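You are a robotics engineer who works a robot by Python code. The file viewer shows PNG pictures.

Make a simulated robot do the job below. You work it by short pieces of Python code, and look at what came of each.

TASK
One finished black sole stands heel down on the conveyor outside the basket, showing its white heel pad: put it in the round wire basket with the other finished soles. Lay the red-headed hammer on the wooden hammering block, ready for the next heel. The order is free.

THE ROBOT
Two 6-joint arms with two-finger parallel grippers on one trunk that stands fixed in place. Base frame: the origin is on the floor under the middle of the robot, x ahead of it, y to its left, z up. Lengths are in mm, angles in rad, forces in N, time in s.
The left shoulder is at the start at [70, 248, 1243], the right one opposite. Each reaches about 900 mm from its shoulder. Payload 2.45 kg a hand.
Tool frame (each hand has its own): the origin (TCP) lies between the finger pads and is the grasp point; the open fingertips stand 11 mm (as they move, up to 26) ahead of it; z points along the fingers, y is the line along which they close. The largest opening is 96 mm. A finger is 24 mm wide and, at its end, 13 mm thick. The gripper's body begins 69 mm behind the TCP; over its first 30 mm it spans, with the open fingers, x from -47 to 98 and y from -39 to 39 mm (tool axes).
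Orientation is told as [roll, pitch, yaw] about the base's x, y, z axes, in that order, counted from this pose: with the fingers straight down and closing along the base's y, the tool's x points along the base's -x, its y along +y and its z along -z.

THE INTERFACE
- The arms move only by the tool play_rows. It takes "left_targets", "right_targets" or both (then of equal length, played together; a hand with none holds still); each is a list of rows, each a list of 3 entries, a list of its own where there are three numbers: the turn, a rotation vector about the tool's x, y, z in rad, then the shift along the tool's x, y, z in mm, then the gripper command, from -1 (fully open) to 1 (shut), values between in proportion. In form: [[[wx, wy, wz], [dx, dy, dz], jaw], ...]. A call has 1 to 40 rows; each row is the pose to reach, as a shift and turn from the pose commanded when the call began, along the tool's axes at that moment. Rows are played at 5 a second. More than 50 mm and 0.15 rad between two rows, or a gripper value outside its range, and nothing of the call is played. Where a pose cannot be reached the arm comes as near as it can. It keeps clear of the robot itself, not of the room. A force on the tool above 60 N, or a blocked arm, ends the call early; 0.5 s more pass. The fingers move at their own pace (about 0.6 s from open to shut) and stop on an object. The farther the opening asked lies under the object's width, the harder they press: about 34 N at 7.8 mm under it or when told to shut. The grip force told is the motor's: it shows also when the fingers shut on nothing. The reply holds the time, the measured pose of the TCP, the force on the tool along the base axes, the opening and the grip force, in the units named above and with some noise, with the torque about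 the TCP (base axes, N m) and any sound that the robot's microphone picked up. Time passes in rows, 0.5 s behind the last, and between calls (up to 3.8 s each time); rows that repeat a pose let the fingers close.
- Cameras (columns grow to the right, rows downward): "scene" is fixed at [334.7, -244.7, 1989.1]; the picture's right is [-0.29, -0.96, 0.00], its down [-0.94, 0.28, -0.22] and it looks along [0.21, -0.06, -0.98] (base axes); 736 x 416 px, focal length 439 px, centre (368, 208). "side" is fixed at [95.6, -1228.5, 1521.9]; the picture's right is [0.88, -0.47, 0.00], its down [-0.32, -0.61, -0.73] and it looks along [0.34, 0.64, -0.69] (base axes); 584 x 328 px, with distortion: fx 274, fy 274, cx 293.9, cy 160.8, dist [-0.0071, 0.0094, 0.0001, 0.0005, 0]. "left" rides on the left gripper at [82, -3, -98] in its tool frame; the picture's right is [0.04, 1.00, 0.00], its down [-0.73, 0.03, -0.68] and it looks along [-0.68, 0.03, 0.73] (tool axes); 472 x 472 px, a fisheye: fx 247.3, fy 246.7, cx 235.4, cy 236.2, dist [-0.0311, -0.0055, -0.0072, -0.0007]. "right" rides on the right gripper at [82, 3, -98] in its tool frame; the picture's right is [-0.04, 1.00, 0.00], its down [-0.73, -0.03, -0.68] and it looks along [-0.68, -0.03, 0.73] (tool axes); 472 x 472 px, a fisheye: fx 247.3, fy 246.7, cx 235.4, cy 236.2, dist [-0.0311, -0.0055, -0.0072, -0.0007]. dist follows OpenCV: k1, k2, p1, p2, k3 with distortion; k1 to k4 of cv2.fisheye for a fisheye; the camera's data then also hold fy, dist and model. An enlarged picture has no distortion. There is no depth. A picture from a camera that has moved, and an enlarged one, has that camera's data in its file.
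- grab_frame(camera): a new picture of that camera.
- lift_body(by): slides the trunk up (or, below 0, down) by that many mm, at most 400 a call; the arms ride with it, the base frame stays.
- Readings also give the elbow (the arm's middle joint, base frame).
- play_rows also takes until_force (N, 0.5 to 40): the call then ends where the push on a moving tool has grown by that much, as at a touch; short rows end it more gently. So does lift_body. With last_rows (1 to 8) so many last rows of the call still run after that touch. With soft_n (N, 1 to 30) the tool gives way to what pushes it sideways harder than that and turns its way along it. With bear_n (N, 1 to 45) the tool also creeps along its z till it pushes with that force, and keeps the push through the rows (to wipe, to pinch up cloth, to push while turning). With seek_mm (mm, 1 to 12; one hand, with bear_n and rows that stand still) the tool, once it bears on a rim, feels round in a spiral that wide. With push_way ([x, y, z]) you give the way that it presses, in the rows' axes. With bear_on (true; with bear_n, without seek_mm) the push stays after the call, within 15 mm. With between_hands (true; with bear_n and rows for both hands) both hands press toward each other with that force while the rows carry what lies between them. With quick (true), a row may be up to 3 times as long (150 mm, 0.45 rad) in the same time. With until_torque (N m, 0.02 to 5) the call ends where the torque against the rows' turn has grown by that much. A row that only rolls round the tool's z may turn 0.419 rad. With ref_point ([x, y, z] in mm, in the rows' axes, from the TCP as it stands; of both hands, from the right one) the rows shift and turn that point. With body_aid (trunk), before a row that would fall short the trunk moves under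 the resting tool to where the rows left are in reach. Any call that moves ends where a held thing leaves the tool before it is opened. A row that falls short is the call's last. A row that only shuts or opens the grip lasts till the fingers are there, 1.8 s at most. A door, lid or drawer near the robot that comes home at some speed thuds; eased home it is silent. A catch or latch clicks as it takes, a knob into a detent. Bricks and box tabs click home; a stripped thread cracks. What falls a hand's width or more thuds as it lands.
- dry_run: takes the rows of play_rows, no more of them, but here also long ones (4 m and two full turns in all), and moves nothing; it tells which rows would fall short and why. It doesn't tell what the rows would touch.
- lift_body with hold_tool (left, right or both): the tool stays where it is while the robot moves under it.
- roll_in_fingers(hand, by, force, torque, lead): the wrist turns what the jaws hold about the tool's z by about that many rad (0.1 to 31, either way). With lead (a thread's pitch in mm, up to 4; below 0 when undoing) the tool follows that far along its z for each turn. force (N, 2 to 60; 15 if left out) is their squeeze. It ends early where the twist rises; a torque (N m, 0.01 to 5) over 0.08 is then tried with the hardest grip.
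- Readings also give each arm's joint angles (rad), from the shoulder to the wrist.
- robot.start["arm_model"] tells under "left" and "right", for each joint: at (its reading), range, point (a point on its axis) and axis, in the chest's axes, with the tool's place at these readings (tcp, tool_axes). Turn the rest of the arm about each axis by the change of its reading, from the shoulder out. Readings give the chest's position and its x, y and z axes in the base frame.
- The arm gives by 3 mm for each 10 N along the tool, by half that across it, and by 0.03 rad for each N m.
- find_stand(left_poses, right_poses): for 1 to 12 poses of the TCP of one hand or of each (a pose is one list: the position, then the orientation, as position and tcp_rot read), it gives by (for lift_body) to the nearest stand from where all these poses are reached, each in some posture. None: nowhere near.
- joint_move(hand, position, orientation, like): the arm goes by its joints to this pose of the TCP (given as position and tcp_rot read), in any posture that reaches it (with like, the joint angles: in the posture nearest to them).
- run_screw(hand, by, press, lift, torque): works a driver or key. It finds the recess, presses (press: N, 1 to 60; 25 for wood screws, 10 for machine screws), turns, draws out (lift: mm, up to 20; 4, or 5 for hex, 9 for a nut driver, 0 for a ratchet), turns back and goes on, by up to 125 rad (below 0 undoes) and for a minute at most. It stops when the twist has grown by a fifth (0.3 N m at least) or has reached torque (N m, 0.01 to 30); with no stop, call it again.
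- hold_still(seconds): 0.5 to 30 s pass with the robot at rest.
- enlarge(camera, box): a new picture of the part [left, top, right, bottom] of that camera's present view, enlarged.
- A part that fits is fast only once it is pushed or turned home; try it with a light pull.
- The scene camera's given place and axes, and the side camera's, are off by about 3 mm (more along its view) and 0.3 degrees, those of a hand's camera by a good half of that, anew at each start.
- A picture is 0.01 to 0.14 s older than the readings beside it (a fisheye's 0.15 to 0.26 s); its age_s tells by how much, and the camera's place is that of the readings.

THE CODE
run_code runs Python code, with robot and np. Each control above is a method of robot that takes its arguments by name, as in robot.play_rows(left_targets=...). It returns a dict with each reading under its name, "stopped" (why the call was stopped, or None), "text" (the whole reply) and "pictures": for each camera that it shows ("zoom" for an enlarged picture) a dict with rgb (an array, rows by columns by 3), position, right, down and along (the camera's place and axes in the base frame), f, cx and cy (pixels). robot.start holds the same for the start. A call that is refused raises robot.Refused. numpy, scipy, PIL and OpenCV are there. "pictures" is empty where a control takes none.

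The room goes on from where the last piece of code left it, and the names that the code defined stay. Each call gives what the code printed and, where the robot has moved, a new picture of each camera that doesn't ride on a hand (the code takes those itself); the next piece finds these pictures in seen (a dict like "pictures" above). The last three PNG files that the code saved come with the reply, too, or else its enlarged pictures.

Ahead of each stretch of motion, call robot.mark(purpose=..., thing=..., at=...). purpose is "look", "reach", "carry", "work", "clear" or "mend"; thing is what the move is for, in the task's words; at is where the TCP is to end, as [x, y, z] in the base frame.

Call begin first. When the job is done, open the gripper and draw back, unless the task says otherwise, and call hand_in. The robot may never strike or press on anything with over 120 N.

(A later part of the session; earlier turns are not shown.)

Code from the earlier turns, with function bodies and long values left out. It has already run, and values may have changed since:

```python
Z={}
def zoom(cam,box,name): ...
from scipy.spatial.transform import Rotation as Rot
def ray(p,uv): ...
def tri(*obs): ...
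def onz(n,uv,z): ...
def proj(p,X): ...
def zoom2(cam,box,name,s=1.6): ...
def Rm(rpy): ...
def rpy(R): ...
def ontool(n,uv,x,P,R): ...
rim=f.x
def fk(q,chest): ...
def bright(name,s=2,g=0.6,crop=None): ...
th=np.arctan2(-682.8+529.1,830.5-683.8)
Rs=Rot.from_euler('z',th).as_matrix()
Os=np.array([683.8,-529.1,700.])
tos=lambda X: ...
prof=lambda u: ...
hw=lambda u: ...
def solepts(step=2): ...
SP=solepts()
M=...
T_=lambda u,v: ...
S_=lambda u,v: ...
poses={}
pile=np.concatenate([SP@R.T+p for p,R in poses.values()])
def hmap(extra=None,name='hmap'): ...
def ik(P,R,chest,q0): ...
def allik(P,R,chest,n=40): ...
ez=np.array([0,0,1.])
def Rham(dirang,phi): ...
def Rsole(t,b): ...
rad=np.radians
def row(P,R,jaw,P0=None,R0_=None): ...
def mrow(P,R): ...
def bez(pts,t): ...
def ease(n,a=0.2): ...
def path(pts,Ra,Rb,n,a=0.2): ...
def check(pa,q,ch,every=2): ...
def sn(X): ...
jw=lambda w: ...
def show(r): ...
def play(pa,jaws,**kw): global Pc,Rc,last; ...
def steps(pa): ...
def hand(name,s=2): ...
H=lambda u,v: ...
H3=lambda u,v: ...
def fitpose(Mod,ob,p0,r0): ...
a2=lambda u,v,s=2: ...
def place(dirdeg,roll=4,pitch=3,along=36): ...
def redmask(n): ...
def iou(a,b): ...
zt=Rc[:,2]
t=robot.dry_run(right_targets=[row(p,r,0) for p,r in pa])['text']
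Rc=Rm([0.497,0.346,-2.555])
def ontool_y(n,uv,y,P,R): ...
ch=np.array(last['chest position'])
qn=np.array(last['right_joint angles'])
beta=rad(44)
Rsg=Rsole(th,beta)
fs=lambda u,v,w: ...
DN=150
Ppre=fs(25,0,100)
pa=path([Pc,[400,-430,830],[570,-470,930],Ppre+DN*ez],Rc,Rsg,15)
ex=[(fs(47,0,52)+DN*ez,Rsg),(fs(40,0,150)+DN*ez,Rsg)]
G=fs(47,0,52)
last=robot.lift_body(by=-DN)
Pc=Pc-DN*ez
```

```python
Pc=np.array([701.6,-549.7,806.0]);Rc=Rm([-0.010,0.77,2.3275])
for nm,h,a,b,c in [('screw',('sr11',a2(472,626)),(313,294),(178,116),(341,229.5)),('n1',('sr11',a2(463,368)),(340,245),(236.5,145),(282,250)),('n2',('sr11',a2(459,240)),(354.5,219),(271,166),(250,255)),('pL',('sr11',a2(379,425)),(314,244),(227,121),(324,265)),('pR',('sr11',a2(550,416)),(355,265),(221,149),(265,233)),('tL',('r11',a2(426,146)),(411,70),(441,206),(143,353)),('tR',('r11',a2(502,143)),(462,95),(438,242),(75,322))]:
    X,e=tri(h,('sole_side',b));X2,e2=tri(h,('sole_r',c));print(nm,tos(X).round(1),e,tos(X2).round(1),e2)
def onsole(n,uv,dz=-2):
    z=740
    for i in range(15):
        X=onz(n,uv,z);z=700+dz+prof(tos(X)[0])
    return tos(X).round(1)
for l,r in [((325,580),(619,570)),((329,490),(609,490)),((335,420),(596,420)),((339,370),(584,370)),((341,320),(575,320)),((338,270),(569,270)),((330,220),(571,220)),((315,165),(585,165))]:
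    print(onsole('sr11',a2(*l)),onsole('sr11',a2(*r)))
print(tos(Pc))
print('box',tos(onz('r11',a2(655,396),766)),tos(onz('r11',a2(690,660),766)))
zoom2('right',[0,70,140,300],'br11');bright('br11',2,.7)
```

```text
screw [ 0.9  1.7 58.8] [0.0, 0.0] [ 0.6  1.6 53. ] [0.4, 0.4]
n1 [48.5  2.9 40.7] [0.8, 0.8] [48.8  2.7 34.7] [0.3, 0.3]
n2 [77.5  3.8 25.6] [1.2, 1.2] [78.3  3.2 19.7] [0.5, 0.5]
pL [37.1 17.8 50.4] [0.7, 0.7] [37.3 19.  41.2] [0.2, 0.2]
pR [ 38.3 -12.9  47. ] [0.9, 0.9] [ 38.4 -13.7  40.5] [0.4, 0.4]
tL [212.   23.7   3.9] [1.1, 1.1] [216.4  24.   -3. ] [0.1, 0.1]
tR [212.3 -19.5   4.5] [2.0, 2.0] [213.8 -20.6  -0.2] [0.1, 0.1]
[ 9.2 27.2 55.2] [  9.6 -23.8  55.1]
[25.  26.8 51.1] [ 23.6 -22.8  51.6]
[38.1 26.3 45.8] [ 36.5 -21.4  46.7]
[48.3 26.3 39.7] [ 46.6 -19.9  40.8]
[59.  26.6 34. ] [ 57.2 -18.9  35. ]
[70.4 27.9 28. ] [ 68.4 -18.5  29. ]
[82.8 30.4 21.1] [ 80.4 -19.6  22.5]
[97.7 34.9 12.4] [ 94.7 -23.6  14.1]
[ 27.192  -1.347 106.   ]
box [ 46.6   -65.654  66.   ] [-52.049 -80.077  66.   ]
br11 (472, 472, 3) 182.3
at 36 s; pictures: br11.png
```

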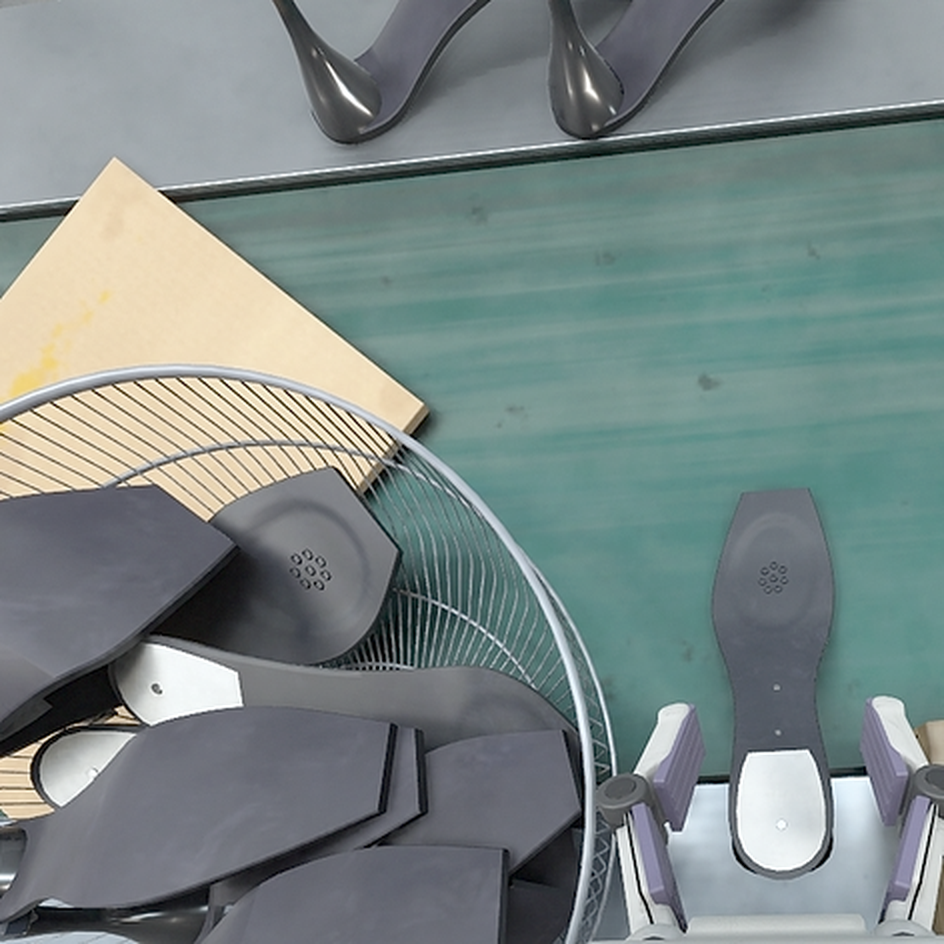

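```python
B_=lambda u,v:('br11',a2(u,v))
for nm,k,m,ob in [('B toe R','B','tRb',[B_(391,724),S_(767,612),T_(991,404)]),('B toe L','B','tLb',[B_(378,812),S_(630,572),T_(951,490)]),('I toe','I','tRb',[B_(416,729),S_(750,638),T_(1007,414)]),('C toe','C','tRb',[B_(502,849),S_(538,660),T_(1076,622)]),('E toe R','E','tRb',[B_(563,730),T_(1181,519)]),('E toe L','E','tLb',[B_(578,813),T_(1174,623)]),('G fl','G','fl',[B_(310,570),S_(1100,606),T_(908,97)]),('G tR','G','tR',[B_(400,550),S_(1110,703),T_(1058,146)]),('G tL','G','tL',[B_(333,468),S_(1243,648),T_(1061,22)]),('A toe','A','tLb',[B_(236,545),S_(1132,530),T_(873,42)]),('F screw','F','screw',[B_(157,688),S_(890,420),T_(703,180)])]:
    print(nm,tri(*ob),(poses[k][1]@M[m]+poses[k][0]).round(1))
from scipy.spatial import cKDTree
wall=np.array([[rim[0]+r*np.cos(a),rim[1]+r*np.sin(a),z] for r,z in zip(np.interp(np.linspace(0,5,60),range(6),[100,135,165,185,194,199]),np.interp(np.linspace(0,5,60),range(6),[708,716,730,748,762,790])) for a in np.arange(0,6.283,.012)])
tree=cKDTree(np.concatenate([pile,wall]))
beta=rad(47.5);Rsg=Rsole(th+rad(2.5),beta);G=fs(53,2.5,45)
SPt=(SP@Rs.T+Os-3*ez+Rs[:,1]*1.5-G)@Rsg     # sole in tool frame
def fingers(w): return np.array([[x,s*(w/2+y),z] for s in (-1,1) for x in (-12,-6,0,6,12) for y in (0,6,12) for z in range(-30,25,6)])
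body=np.array([[x,y,z] for x,zs,ys in [(-47,range(-120,-79,8),range(-20,21,8)),(-28,range(-120,-71,8),range(-39,40,13)),(-40,range(-200,-120,10),range(-30,31,15))] for z in zs for y in ys])
ht=(fs(-10,1.5,-3)-G)@Rsg
out=[]
for hx in [780,788,796]:
  for hy in [-464,-470,-476]:
    for t_ in [-4,0,4]:
      for pit in [2,5]:
        R=Rsole(rad(t_+2.5),beta-rad(pit));P=np.array([hx,hy,800.])-R@ht
        while tree.query(SPt[::3]@R.T+P)[0].min()>1.8: P=P-ez
        d=tree.query(SPt@R.T+P)[0];X=SPt@R.T+P
        wr=P-207*R[:,2]-[70,-247,1005]
        print(hx,hy,t_,pit,'TCP',P.round(0),'touch u,v',SP[d.argmin()][:2].round(0),'heel',d[SP[:,0]<20].min().round(0),'fore',d[SP[:,0]>120].min().round(0),'fing',tree.query(fingers(46)@R.T+P)[0].min().round(0),tree.query(fingers(58)@R.T+P)[0].min().round(0),'body',tree.query(body@R.T+P)[0].min().round(0),'reach',np.linalg.norm(wr).round(0))
```

```text
B toe R (array([ 851.432, -441.929,  773.485]), [2.7, 4.4, 2.6]) [ 851.5 -441.1  775.3]
B toe L (array([ 819.231, -417.355,  784.172]), [2.7, 2.9, 0.7]) [ 817.5 -417.9  787.8]
I toe (array([ 845.621, -445.614,  769.095]), [3.0, 2.7, 0.5]) [ 844.5 -446.2  772.7]
C toe (array([ 764.394, -444.489,  787.434]), [2.5, 3.6, 3.7]) [ 763.1 -444.3  788.9]
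E toe R (array([ 795.178, -491.837,  760.438]), [0.7, 0.7]) [ 798.1 -493.1  754.5]
E toe L (array([ 754.605, -475.153,  778.033]), [0.0, 0.0]) [ 759.  -478.2  764.3]
G fl (array([ 984.686, -451.915,  738.017]), [3.2, 3.3, 0.1]) [ 985.9 -452.5  743.2]
G tR (array([ 948.972, -496.425,  741.376]), [4.0, 3.5, 0.7]) [ 946.4 -496.1  748.5]
G tL (array([ 987.069, -508.176,  756.365]), [3.9, 3.7, 0.8]) [ 986.8 -508.6  756.2]
A toe (array([ 999.686, -443.061,  755.821]), [3.7, 4.1, 0.5]) [ 998.4 -444.1  759.6]
F screw (array([ 960.318, -370.296,  767.097]), [3.4, 3.7, 0.5]) [ 958.2 -371.2  772.5]
780 -464 -4 2 TCP [ 845. -467.  814.] touch u,v [-17.   7.] heel 1.0 fore 7.0 fing 9.0 7.0 body 39.0 reach 665.0
780 -464 -4 5 TCP [ 847. -468.  815.] touch u,v [204. -24.] heel 6.0 fore 1.0 fing 10.0 8.0 body 45.0 reach 674.0
780 -464 0 2 TCP [ 845. -463.  814.] touch u,v [-15.   7.] heel 1.0 fore 1.0 fing 7.0 5.0 body 39.0 reach 667.0
780 -464 0 5 TCP [ 847. -463.  822.] touch u,v [212.  22.] heel 13.0 fore 2.0 fing 14.0 12.0 body 51.0 reach 675.0
780 -464 4 2 TCP [ 844. -458.  825.] touch u,v [142.  39.] heel 11.0 fore 1.0 fing 15.0 13.0 body 49.0 reach 669.0
780 -464 4 5 TCP [ 847. -458.  829.] touch u,v [144.  39.] heel 16.0 fore 1.0 fing 19.0 17.0 body 58.0 reach 677.0
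780 -470 -4 2 TCP [ 845. -473.  813.] touch u,v [-17.   7.] heel 1.0 fore 4.0 fing 10.0 8.0 body 40.0 reach 667.0
780 -470 -4 5 TCP [ 847. -474.  815.] touch u,v [200. -24.] heel 7.0 fore 1.0 fing 12.0 10.0 body 48.0 reach 676.0
780 -470 0 2 TCP [ 845. -469.  813.] touch u,v [-17.   7.] heel 1.0 fore 3.0 fing 8.0 6.0 body 41.0 reach 669.0
780 -470 0 5 TCP [ 847. -469.  814.] touch u,v [210. -22.] heel 6.0 fore 1.0 fing 9.0 7.0 body 47.0 reach 678.0
780 -470 4 2 TCP [ 844. -464.  819.] touch u,v [132.  38.] heel 7.0 fore 1.0 fing 12.0 9.0 body 46.0 reach 671.0
780 -470 4 5 TCP [ 847. -464.  825.] touch u,v [212.  22.] heel 17.0 fore 1.0 fing 17.0 15.0 body 57.0 reach 680.0
780 -476 -4 2 TCP [ 845. -479.  818.] touch u,v [212. -22.] heel 7.0 fore 1.0 fing 17.0 15.0 body 47.0 reach 669.0
780 -476 -4 5 TCP [ 847. -480.  826.] touch u,v [212. -22.] heel 17.0 fore 1.0 fing 25.0 22.0 body 60.0 reach 677.0
780 -476 0 2 TCP [ 845. -475.  811.] touch u,v [-17.   7.] heel 1.0 fore 4.0 fing 8.0 6.0 body 42.0 reach 671.0
780 -476 0 5 TCP [ 847. -475.  815.] touch u,v [204. -24.] heel 9.0 fore 1.0 fing 12.0 10.0 body 50.0 reach 680.0
780 -476 4 2 TCP [ 844. -470.  815.] touch u,v [212.  22.] heel 4.0 fore 1.0 fing 10.0 8.0 body 46.0 reach 674.0
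780 -476 4 5 TCP [ 847. -470.  823.] touch u,v [212.  22.] heel 16.0 fore 1.0 fing 18.0 15.0 body 58.0 reach 682.0
788 -464 -4 2 TCP [ 853. -467.  813.] touch u,v [-17.   7.] heel 1.0 fore 4.0 fing 9.0 7.0 body 40.0 reach 673.0
788 -464 -4 5 TCP [ 855. -468.  815.] touch u,v [194. -28.] heel 7.0 fore 1.0 fing 11.0 9.0 body 47.0 reach 682.0
788 -464 0 2 TCP [ 853. -463.  815.] touch u,v [206.  24.] heel 3.0 fore 1.0 fing 9.0 6.0 body 42.0 reach 674.0
788 -464 0 5 TCP [ 855. -463.  823.] touch u,v [212.  22.] heel 15.0 fore 2.0 fing 16.0 14.0 body 55.0 reach 683.0
788 -464 4 2 TCP [ 852. -458.  823.] touch u,v [132.  38.] heel 11.0 fore 2.0 fing 14.0 12.0 body 50.0 reach 676.0
788 -464 4 5 TCP [ 855. -458.  829.] touch u,v [212.  22.] heel 21.0 fore 1.0 fing 20.0 17.0 body 60.0 reach 685.0
788 -470 -4 2 TCP [ 853. -473.  816.] touch u,v [212. -22.] heel 5.0 fore 1.0 fing 14.0 12.0 body 45.0 reach 674.0
788 -470 -4 5 TCP [ 855. -474.  821.] touch u,v [212. -22.] heel 14.0 fore 1.0 fing 19.0 16.0 body 55.0 reach 683.0
788 -470 0 2 TCP [ 853. -469.  812.] touch u,v [200.  26.] heel 2.0 fore 1.0 fing 8.0 6.0 body 42.0 reach 677.0
788 -470 0 5 TCP [ 855. -469.  815.] touch u,v [200.  26.] heel 8.0 fore 1.0 fing 11.0 9.0 body 50.0 reach 685.0
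788 -470 4 2 TCP [ 852. -464.  819.] touch u,v [212.  22.] heel 8.0 fore 1.0 fing 12.0 10.0 body 48.0 reach 679.0
788 -470 4 5 TCP [ 855. -464.  827.] touch u,v [212.  22.] heel 20.0 fore 2.0 fing 20.0 18.0 body 61.0 reach 687.0
788 -476 -4 2 TCP [ 853. -479.  839.] touch u,v [212. -22.] heel 24.0 fore 0.0 fing 37.0 34.0 body 68.0 reach 675.0
788 -476 -4 5 TCP [ 855. -480.  842.] touch u,v [212. -22.] heel 26.0 fore 0.0 fing 40.0 36.0 body 76.0 reach 685.0
788 -476 0 2 TCP [ 853. -475.  810.] touch u,v [-17.   7.] heel 1.0 fore 3.0 fing 8.0 6.0 body 42.0 reach 679.0
788 -476 0 5 TCP [ 855. -475.  815.] touch u,v [192. -28.] heel 10.0 fore 1.0 fing 13.0 11.0 body 53.0 reach 687.0
788 -476 4 2 TCP [ 852. -470.  816.] touch u,v [210.  22.] heel 7.0 fore 1.0 fing 12.0 10.0 body 48.0 reach 681.0
788 -476 4 5 TCP [ 855. -470.  824.] touch u,v [212.  22.] heel 19.0 fore 1.0 fing 19.0 17.0 body 61.0 reach 689.0
796 -464 -4 2 TCP [ 861. -467.  818.] touch u,v [212. -22.] heel 7.0 fore 1.0 fing 14.0 12.0 body 47.0 reach 680.0
796 -464 -4 5 TCP [ 863. -468.  823.] touch u,v [212. -22.] heel 16.0 fore 1.0 fing 19.0 17.0 body 57.0 reach 689.0
796 -464 0 2 TCP [ 861. -463.  817.] touch u,v [192.  28.] heel 6.0 fore 1.0 fing 11.0 9.0 body 46.0 reach 682.0
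796 -464 0 5 TCP [ 863. -463.  824.] touch u,v [210.  22.] heel 17.0 fore 1.0 fing 18.0 16.0 body 58.0 reach 690.0
796 -464 4 2 TCP [ 860. -458.  823.] touch u,v [212.  22.] heel 12.0 fore 1.0 fing 15.0 13.0 body 52.0 reach 684.0
796 -464 4 5 TCP [ 863. -458.  831.] touch u,v [212.  22.] heel 24.0 fore 2.0 fing 22.0 20.0 body 64.0 reach 692.0
796 -470 -4 2 TCP [ 861. -473.  839.] touch u,v [212. -22.] heel 29.0 fore 1.0 fing 36.0 34.0 body 67.0 reach 681.0
796 -470 -4 5 TCP [ 863. -474.  842.] touch u,v [212. -22.] heel 33.0 fore 1.0 fing 39.0 37.0 body 76.0 reach 690.0
796 -470 0 2 TCP [ 861. -469.  814.] touch u,v [200.  26.] heel 5.0 fore 1.0 fing 11.0 8.0 body 46.0 reach 684.0
796 -470 0 5 TCP [ 863. -469.  821.] touch u,v [200.  26.] heel 15.0 fore 1.0 fing 17.0 15.0 body 58.0 reach 693.0
796 -470 4 2 TCP [ 860. -464.  821.] touch u,v [212.  22.] heel 11.0 fore 2.0 fing 15.0 13.0 body 53.0 reach 686.0
796 -470 4 5 TCP [ 863. -464.  828.] touch u,v [212.  22.] heel 22.0 fore 2.0 fing 22.0 19.0 body 64.0 reach 694.0
796 -476 -4 2 TCP [ 861. -479.  843.] touch u,v [200. -26.] heel 30.0 fore 2.0 fing 42.0 38.0 body 73.0 reach 683.0
796 -476 -4 5 TCP [ 863. -480.  842.] touch u,v [204. -22.] heel 31.0 fore 0.0 fing 41.0 37.0 body 78.0 reach 692.0
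796 -476 0 2 TCP [ 861. -475.  811.] touch u,v [210. -22.] heel 3.0 fore 1.0 fing 11.0 8.0 body 44.0 reach 686.0
796 -476 0 5 TCP [ 863. -475.  818.] touch u,v [212. -22.] heel 14.0 fore 1.0 fing 17.0 14.0 body 56.0 reach 695.0
796 -476 4 2 TCP [ 860. -470.  818.] touch u,v [204.  24.] heel 10.0 fore 2.0 fing 14.0 12.0 body 51.0 reach 688.0
796 -476 4 5 TCP [ 863. -470.  825.] touch u,v [210.  22.] heel 21.0 fore 1.0 fing 21.0 19.0 body 63.0 reach 697.0
at 36 s; pictures: none, as the robot has not moved
```

```python
pa=path([Pc,fs(50,2.5,85),G],Rc,Rsg,6,.35)+[(G,Rsg)]*3
t=robot.dry_run(right_targets=[row(p,r,0) for p,r in pa])['text'];print(t);assert t.startswith('every')
robot.mark(purpose='reach',thing='finished black sole',at=G.tolist())
play(pa,[jw(64)]*5+[jw(57),jw(48),1,1])
print(tos(last['right_position']))
hand('r12')
zoom2('side',[310,115,400,180],'ss12');bright('ss12',2,.7)
```

```text
every row is in reach
stopped None
t: 39.0
right_position: [722.6, -565.1, 745.3]
right_tcp_rot: [0.003, 0.827, 2.379]
right_ft_force: [-1.4, -0.1, -0.3]
right_mean force: [0.1, -0.04, 0.66]
right_wrist_torque: [0.0, -0.06, -0.03]
right_grip_width: 49.1
right_grasp_force: 32.4
right_joint angles: [1.976, 0.44, 0.0, 1.276, 1.157, 0.414, 2.135]
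right_elbow: [395.8, -405.8, 1108.9]
right joints allow a turn about the tool's z of: [0.873, -5.061]
trunk travel left (down, up): [-489.0, 351.0]
chest position: [4.9, -0.5, 1004.3]
cmd [ 722.202 -565.713  745.   ] [0.    0.829 2.377]
[52.831  3.212 45.3  ]
ss12 (327, 584, 3) 1378.2
at 39 s; pictures: scene, side, r12.png, ss12.png
```

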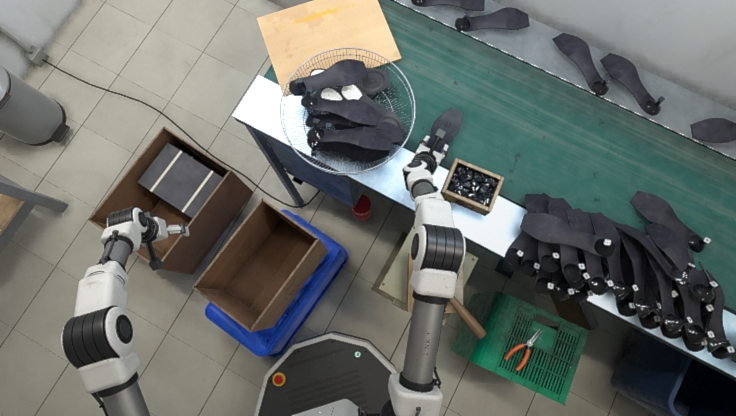

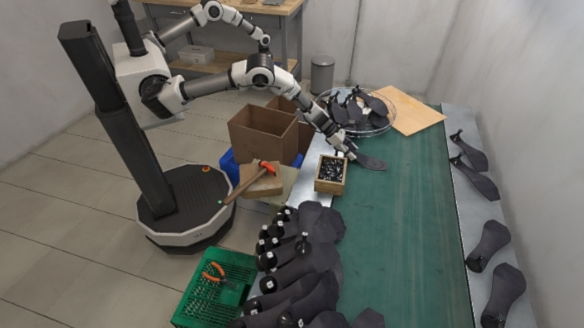

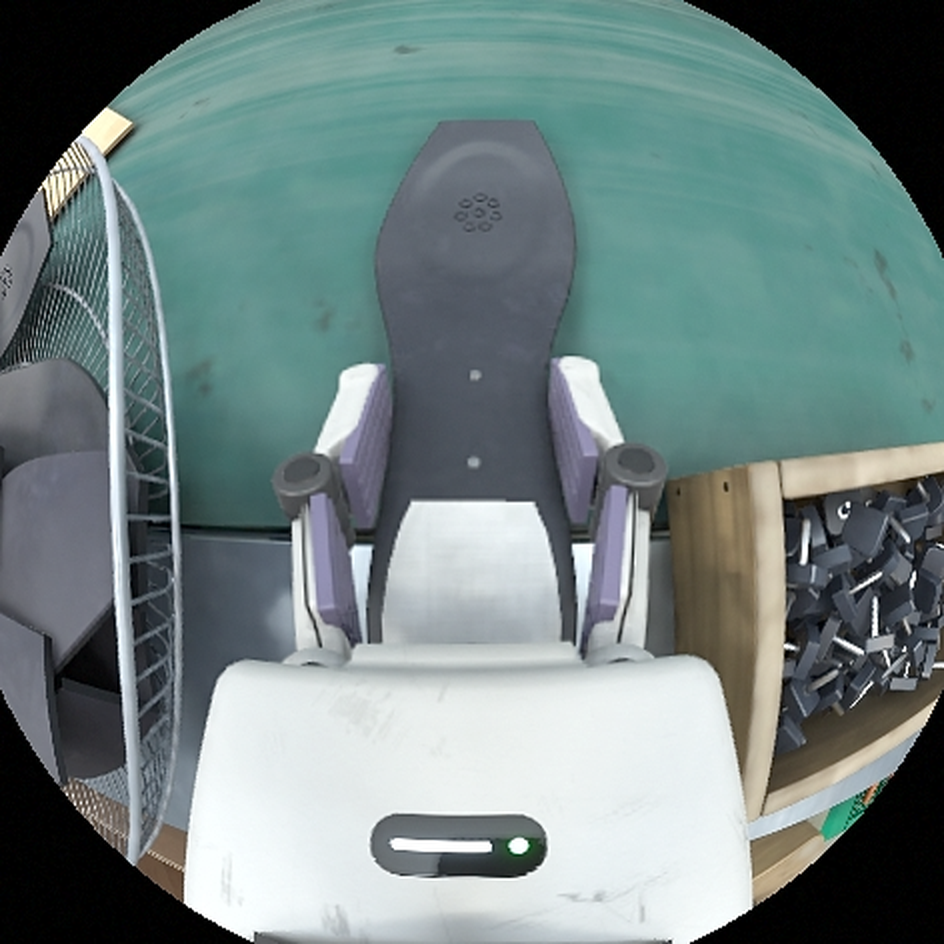

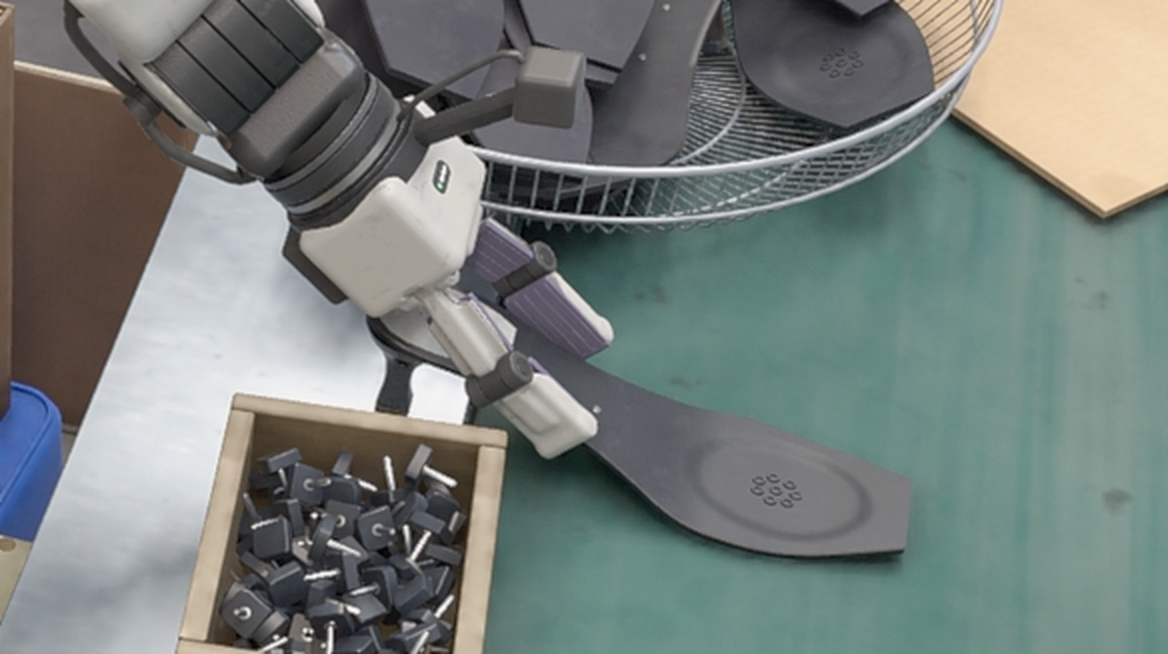

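```python
ch=np.array(last['chest position']);qn=np.array(last['right_joint angles'])
Pl=np.array([738,-555,878.]);Rl=Rsole(th+rad(7),beta)
pa=path([Pc,Pc+85*ez,Pl],Rc,Rl,8,.3);print(steps(pa))
qa_=check(pa,qn,ch)
print([tree.query(np.concatenate([SPt,fingers(49),body])@r.T+p)[0].min().round(0) for p,r in pa])
Rp=Rsole(rad(1.5),beta-rad(2.5));Pp=np.array([848,-470,812.]);Pa=Pp+[-4,0,55]
qb,e=ik(Pa,Rp,ch,[1.9,.3,0,.9,.2,-.3,2.7]);print(qb,e,ik(Pp-8*ez,Rp,ch,qb))
for t in np.linspace(0,1,11):
    p,r,_=fk(qa_+(qb-qa_)*t,ch);X=SPt@r.T+p;print(round(t,1),p.round(0),rpy(r),X[:,2].min().round(0),tree.query(X)[0].min().round(0))
print(robot.dry_run(right_targets=[row(p,r,1) for p,r in pa])['text'])
```

```text
(np.float64(24.102266510400906), 0.012532949415916738)
1 [ 723. -565.  775.] [2.024 0.449 0.    1.282 1.238 0.404 2.02 ] 0.0
3 [ 726. -563.  821.] [2.121 0.457 0.    1.306 1.368 0.407 1.838] 0.0
5 [ 733. -559.  859.] [2.187 0.451 0.    1.297 1.522 0.41  1.649] 0.0
7 [ 738. -555.  878.] [2.211 0.442 0.    1.281 1.616 0.412 1.544] 0.0
[np.float64(41.0), np.float64(40.0), np.float64(39.0), np.float64(38.0), np.float64(43.0), np.float64(52.0), np.float64(56.0), np.float64(58.0)]
[ 1.914  0.366  0.     0.694  0.364 -0.499  2.467] 8.54950339681056e-12 (array([ 1.778,  0.358,  0.   ,  0.619,  0.489, -0.46 ,  2.373]), np.float64(1.519798349542147e-12))
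0.0 [ 738. -555.  878.] [0.    0.829 2.455] 829.0 58.0
0.1 [ 766. -551.  890.] [-0.057  0.907  2.489] 836.0 59.0
0.2 [ 790. -544.  900.] [-0.105  0.966  2.533] 842.0 56.0
0.3 [ 810. -534.  907.] [-0.14   1.007  2.593] 847.0 57.0
0.4 [ 826. -521.  911.] [-0.157  1.03   2.668] 849.0 59.0
0.5 [ 839. -508.  911.] [-0.154  1.033  2.757] 849.0 61.0
0.6 [ 847. -496.  907.] [-0.137  1.017  2.853] 846.0 62.0
0.7 [ 851. -485.  901.] [-0.109  0.983  2.949] 842.0 60.0
0.8 [ 852. -476.  891.] [-0.075  0.931  3.037] 836.0 55.0
0.9 [ 849. -471.  880.] [-0.039  0.864  3.111] 829.0 47.0
1.0 [ 844. -470.  867.] [-0.     0.785 -3.115] 814.0 31.0
every row is in reach
at 39 s; pictures: scene, side
```

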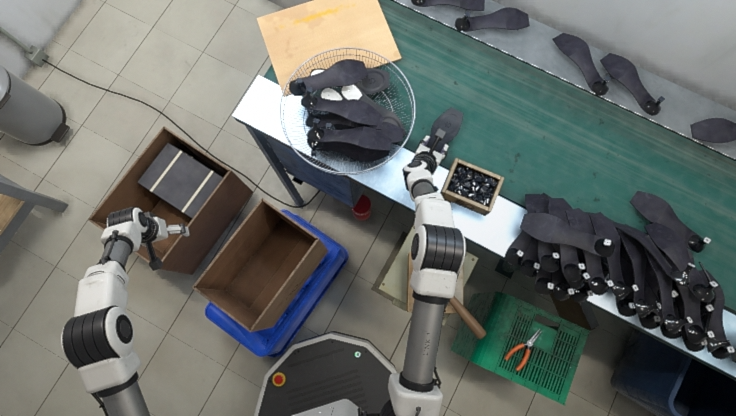

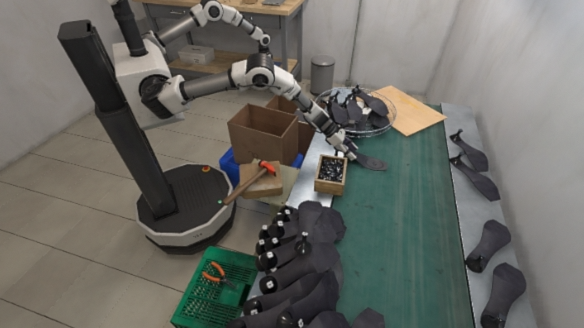

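```python
robot.mark(purpose='carry',thing='finished black sole',at=Pp.tolist())
play(pa,1)
hand('r13')
zoom2('side',[310,75,420,175],'ss13');bright('ss13',2,.7)
```

```text
stopped None
t: 41.0
right_position: [736.9, -553.7, 877.1]
right_tcp_rot: [0.003, 0.829, 2.459]
right_ft_force: [0.7, 0.3, -1.3]
right_wrist_torque: [0.03, 0.0, 0.0]
right_grip_width: 49.1
right_grasp_force: 32.1
right_joint angles: [2.236, 0.445, 0.0, 1.311, 1.569, 0.419, 1.585]
right_elbow: [356.7, -410.5, 1190.3]
right joints allow a turn about the tool's z of: [1.396, -4.538]
trunk travel left (down, up): [-489.0, 351.0]
chest position: [5.0, -0.6, 1004.3]
cmd [ 738. -555.  878.] [0.    0.829 2.455]
ss13 (327, 584, 3) 895.3
at 41 s; pictures: scene, side, r13.png, ss13.png
```

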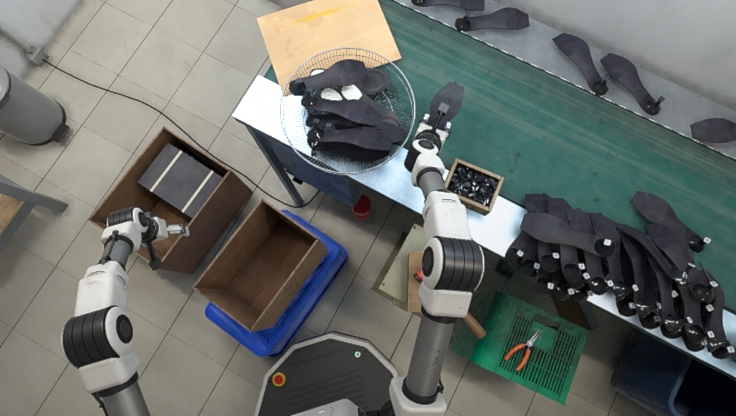

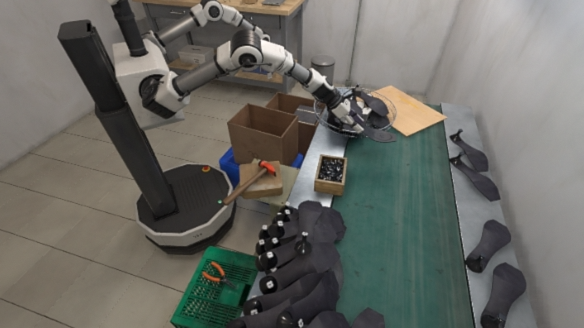

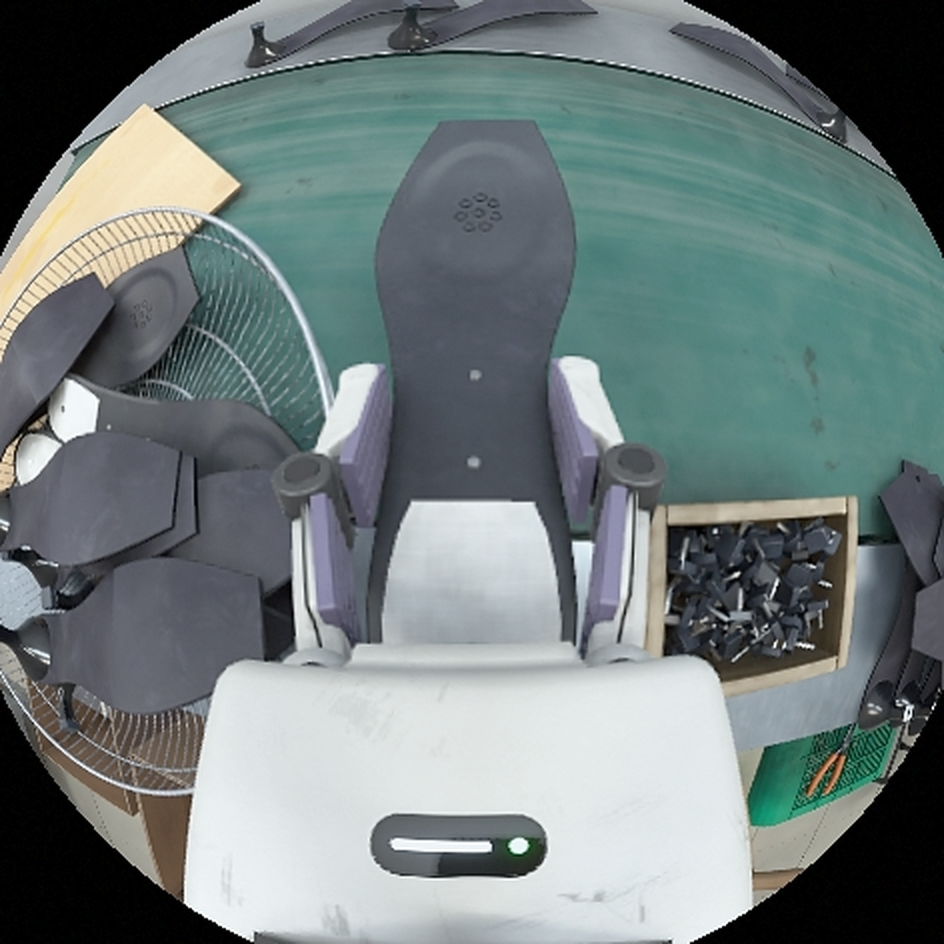

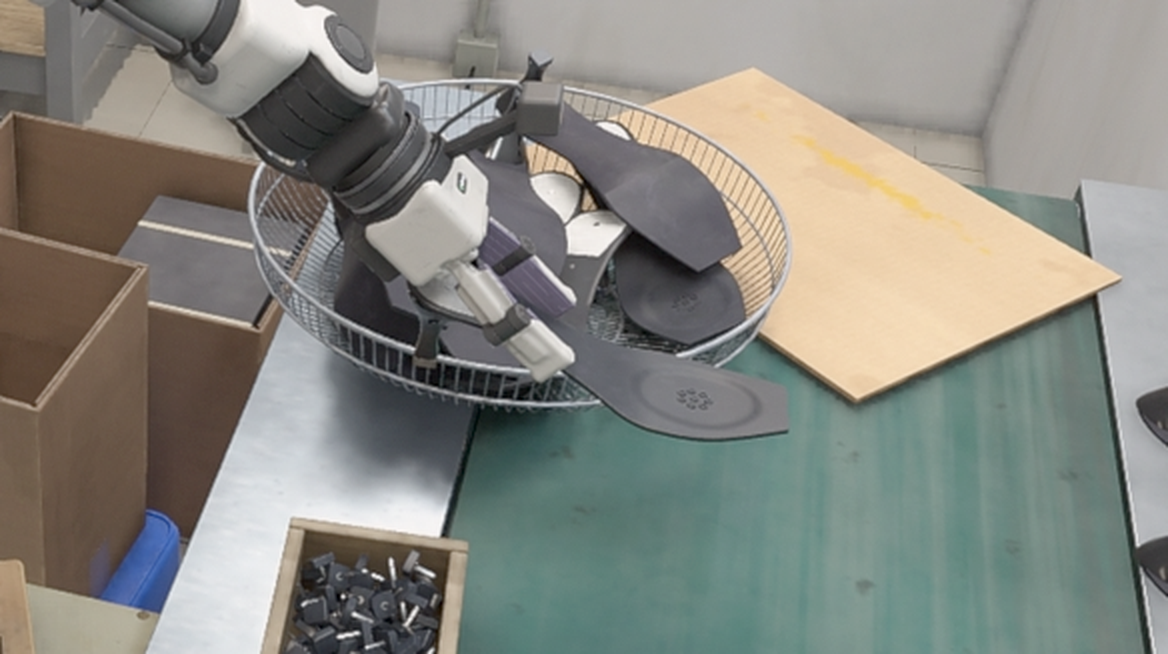

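```python
robot.mark(purpose='carry',thing='finished black sole',at=Pp.tolist())
try:
    last=robot.joint_move(hand='right',position=Pa.tolist(),orientation=rpy(Rp).tolist(),like=qb.tolist());show(last);Pc,Rc=Pa.copy(),Rp.copy()
except robot.Refused as e: print('refused',e)
hand('r14')
zoom2('side',[310,75,410,150],'ss14');bright('ss14',2,.7)
zoom2('scene',[310,50,450,180],'st14');bright('st14',1.6,.7)
```

```text
refused it found no way there; nothing moved
ss14 (327, 584, 3) 1193.0
st14 (416, 736, 3) 1406.1
at 41 s; pictures: scene, side, r14.png, ss14.png, st14.png
```

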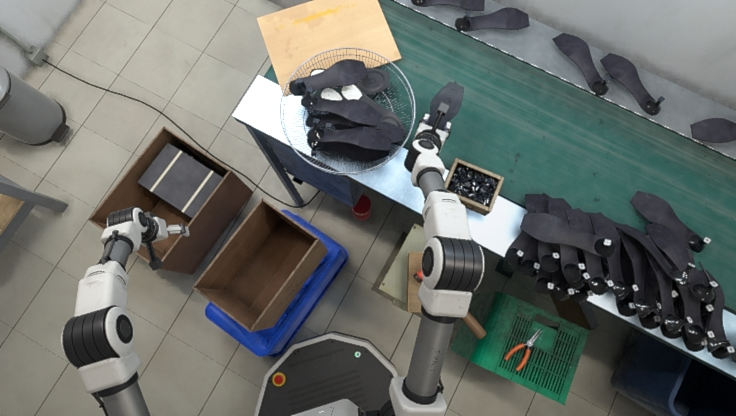

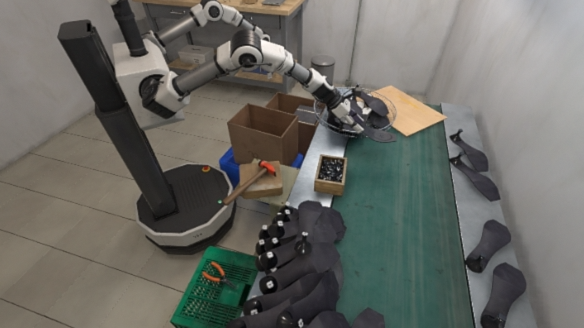

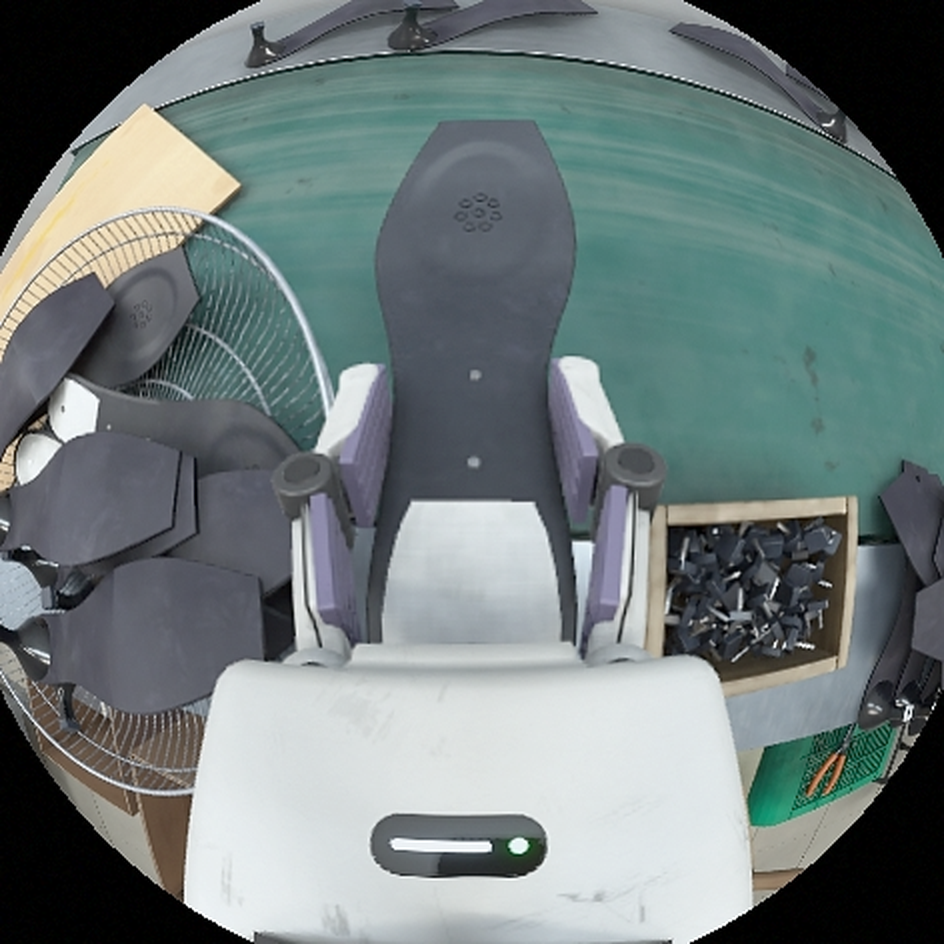

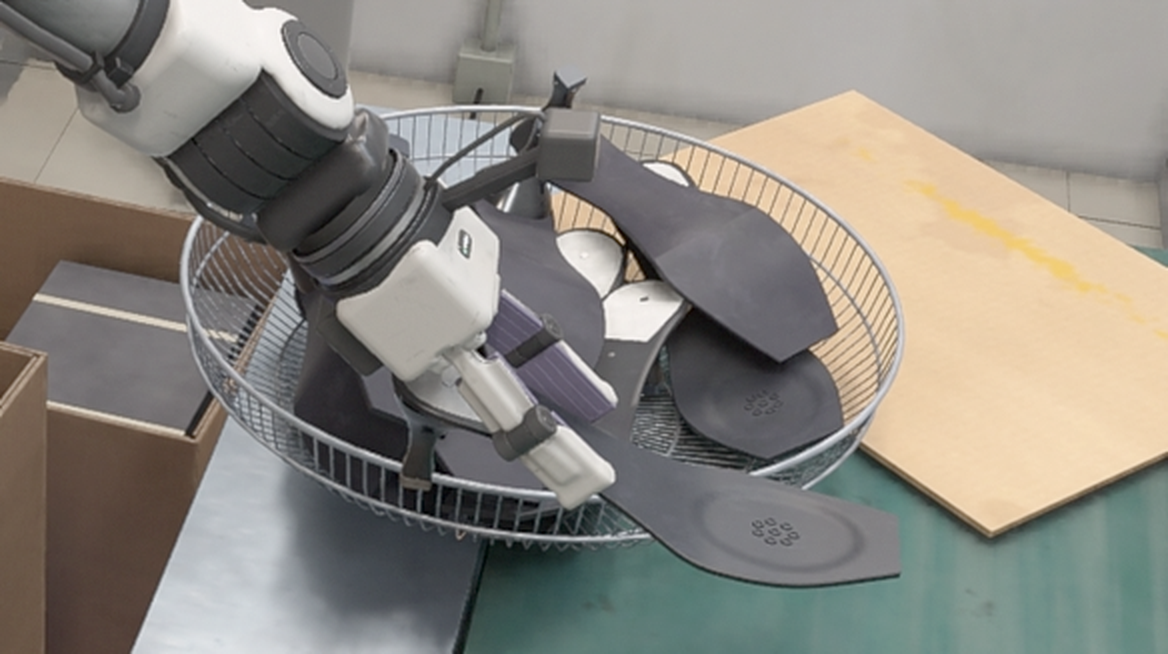

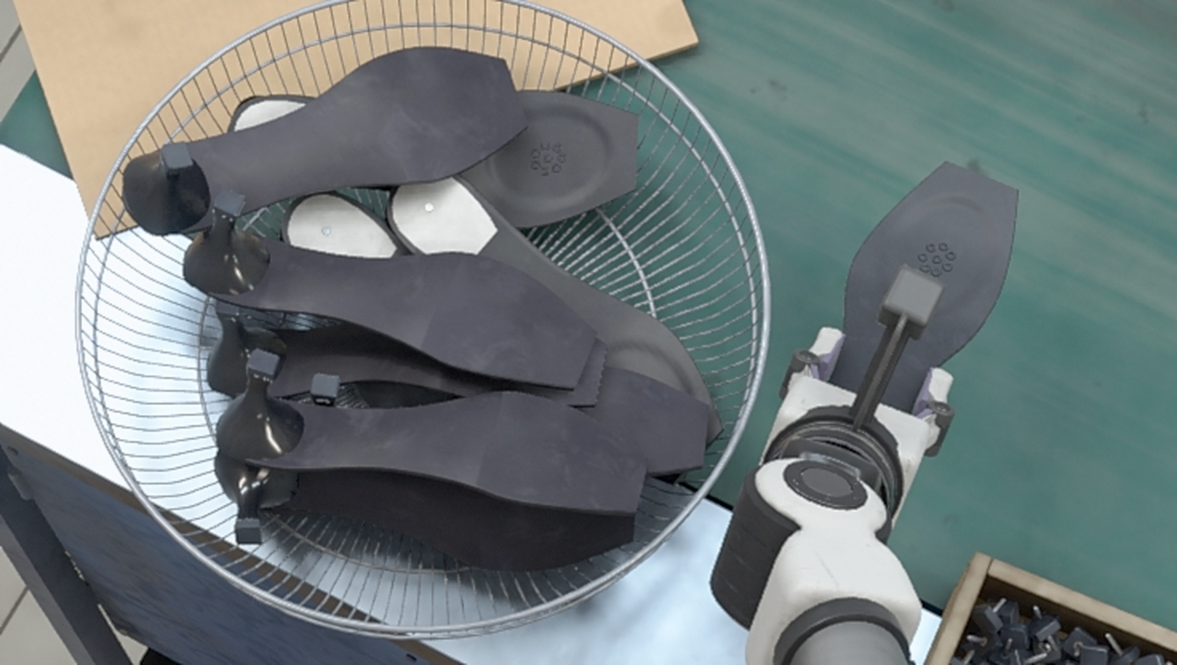

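```python
qn=np.array(last['right_joint angles']);ch=np.array(last['chest position'])
Pm=np.array(last['right_position']);Rm_=Rm(last['right_tcp_rot'])
p_,r_,_=fk(qn,ch);print(Pm-p_,Rot.from_matrix(Rm_@r_.T).as_rotvec())
print(robot.find_stand(right_poses=[Pa.tolist()+rpy(Rp).tolist()])['text'])
print(robot.dry_run(right_targets=[row(Pa,Rp,1)])['text'])
off=Pc-p_;dR=r_.T@Rc
qb2,e=ik(Pa-off,Rp@dR.T,ch,qb);print(qb2)
for n in [4,6,8,12,20]:
    pj=[fk(qn+(qb2-qn)*t,ch)[:2] for t in np.linspace(0,1,n+1)[1:]]
    pj=[(p+off,r@dR) for p,r in pj]
    print(n,steps(pj),robot.dry_run(right_targets=[row(p,r,1) for p,r in pj+[(Pp,Rp)]])['text'])
```

```text
[ 2.509 -0.807 -8.097] [0.003 0.01  0.   ]
by: None
right hand would fall short: row 1 (row 1: joint 4 at its end (1 is at the shoulder); short by 50.0 mm and 0.262 rad; another posture of the arm reaches the last pose; with body_aid the robot looks for a place from which the rows are in reach)
[ 1.951  0.369  0.     0.751  0.373 -0.47   2.447]
4 (np.float64(67.02222533487314), 0.2608806621144939) right hand would fall short: row 2, 3, 4, 5 (row 2: the arm can't take that pose from this posture; short by 10.0 mm and 0.035 rad; another posture of the arm reaches the last pose; with body_aid the robot looks for a place from which the rows are in reach)
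6 (np.float64(47.00872627774492), 0.179738640809664) right hand would fall short: row 3, 4, 5, 6, 7 (row 3: the arm can't take that pose from this posture; short by 10.0 mm and 0.035 rad; another posture of the arm reaches the last pose; with body_aid the robot looks for a place from which the rows are in reach)
8 (np.float64(36.10930702495004), 0.13694830029300223) right hand would fall short: row 4, 5, 6, 7, 8, 9 (row 4: the arm can't take that pose from this posture; short by 9.0 mm and 0.035 rad; another posture of the arm reaches the last pose; with body_aid the robot looks for a place from which the rows are in reach)
12 (np.float64(24.63132197362909), 0.09271055308833921) right hand would fall short: row 6, 7, 8, 9, 10, 11, 12, 13 (row 6: the arm can't take that pose from this posture; short by 6.0 mm and 0.035 rad; another posture of the arm reaches the last pose; with body_aid the robot looks for a place from which the rows are in reach)
20 (np.float64(15.042146995149617), 0.056295897638240895) right hand would fall short: row 10, 11, 12, 13 (row 10: the arm can't take that pose from this posture; short by 8.0 mm and 0.035 rad; another posture of the arm reaches the last pose; with body_aid the robot looks for a place from which the rows are in reach)
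at 41 s; pictures: scene, side
```

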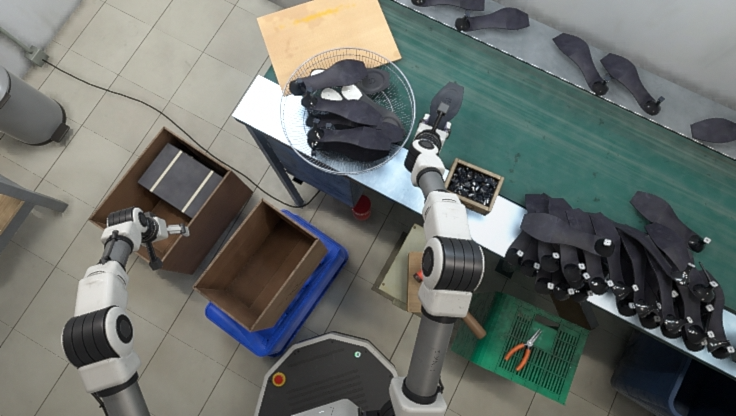

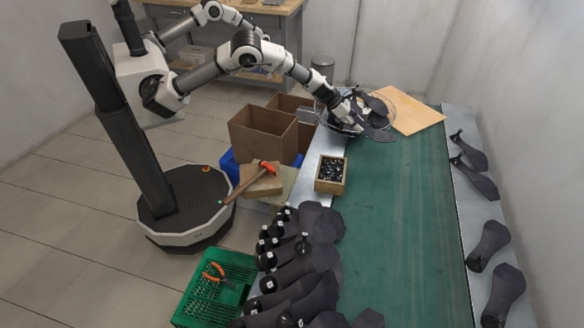

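```python
robot.mark(purpose='carry',thing='finished black sole',at=Pp.tolist())
for P_,t_,b_ in [([832,-472,876],0,46),([820,-476,882],-2,47),([808,-480,890],-4,46)]:
    P_=np.array(P_,float);R_=Rsole(rad(t_),rad(b_));q_,e=ik(P_-off,R_@dR.T,ch,qb)
    cl=min(tree.query(np.concatenate([SPt,body])@(r@dR).T+p+off)[0].min() for p,r in [fk(qn+(q_-qn)*t,ch)[:2] for t in np.linspace(0,1,11)])
    print(P_,q_,round(cl),robot.find_stand(right_poses=[P_.tolist()+rpy(R_).tolist()])['text'])
    if cl<25: continue
    try:
        last=robot.joint_move(hand='right',position=P_.tolist(),orientation=rpy(R_).tolist(),like=q_.tolist());show(last);Pc,Rc=P_.copy(),R_.copy();break
    except robot.Refused as e: print('refused',e)
hand('r14')
zoom2('side',[310,75,410,150],'ss14');bright('ss14',2,.7)
zoom2('scene',[310,50,450,180],'st15');bright('st15',1.6,.7)
```

```text
[ 832. -472.  876.] [ 2.027  0.384  0.     0.883  0.363 -0.382  2.442] 42 by: 0.0
refused it found no way there; nothing moved
[ 820. -476.  882.] [ 2.087  0.399  0.     0.993  0.339 -0.299  2.461] 45 by: 0.0
refused it found no way there; nothing moved
[ 808. -480.  890.] [ 2.136  0.409  0.     1.055  0.189 -0.28   2.613] 52 by: 0.0
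refused it found no way there; nothing moved
ss14 (327, 584, 3) 1193.0
st15 (416, 736, 3) 1406.1
at 41 s; pictures: scene, side, r14.png, ss14.png, st15.png
```

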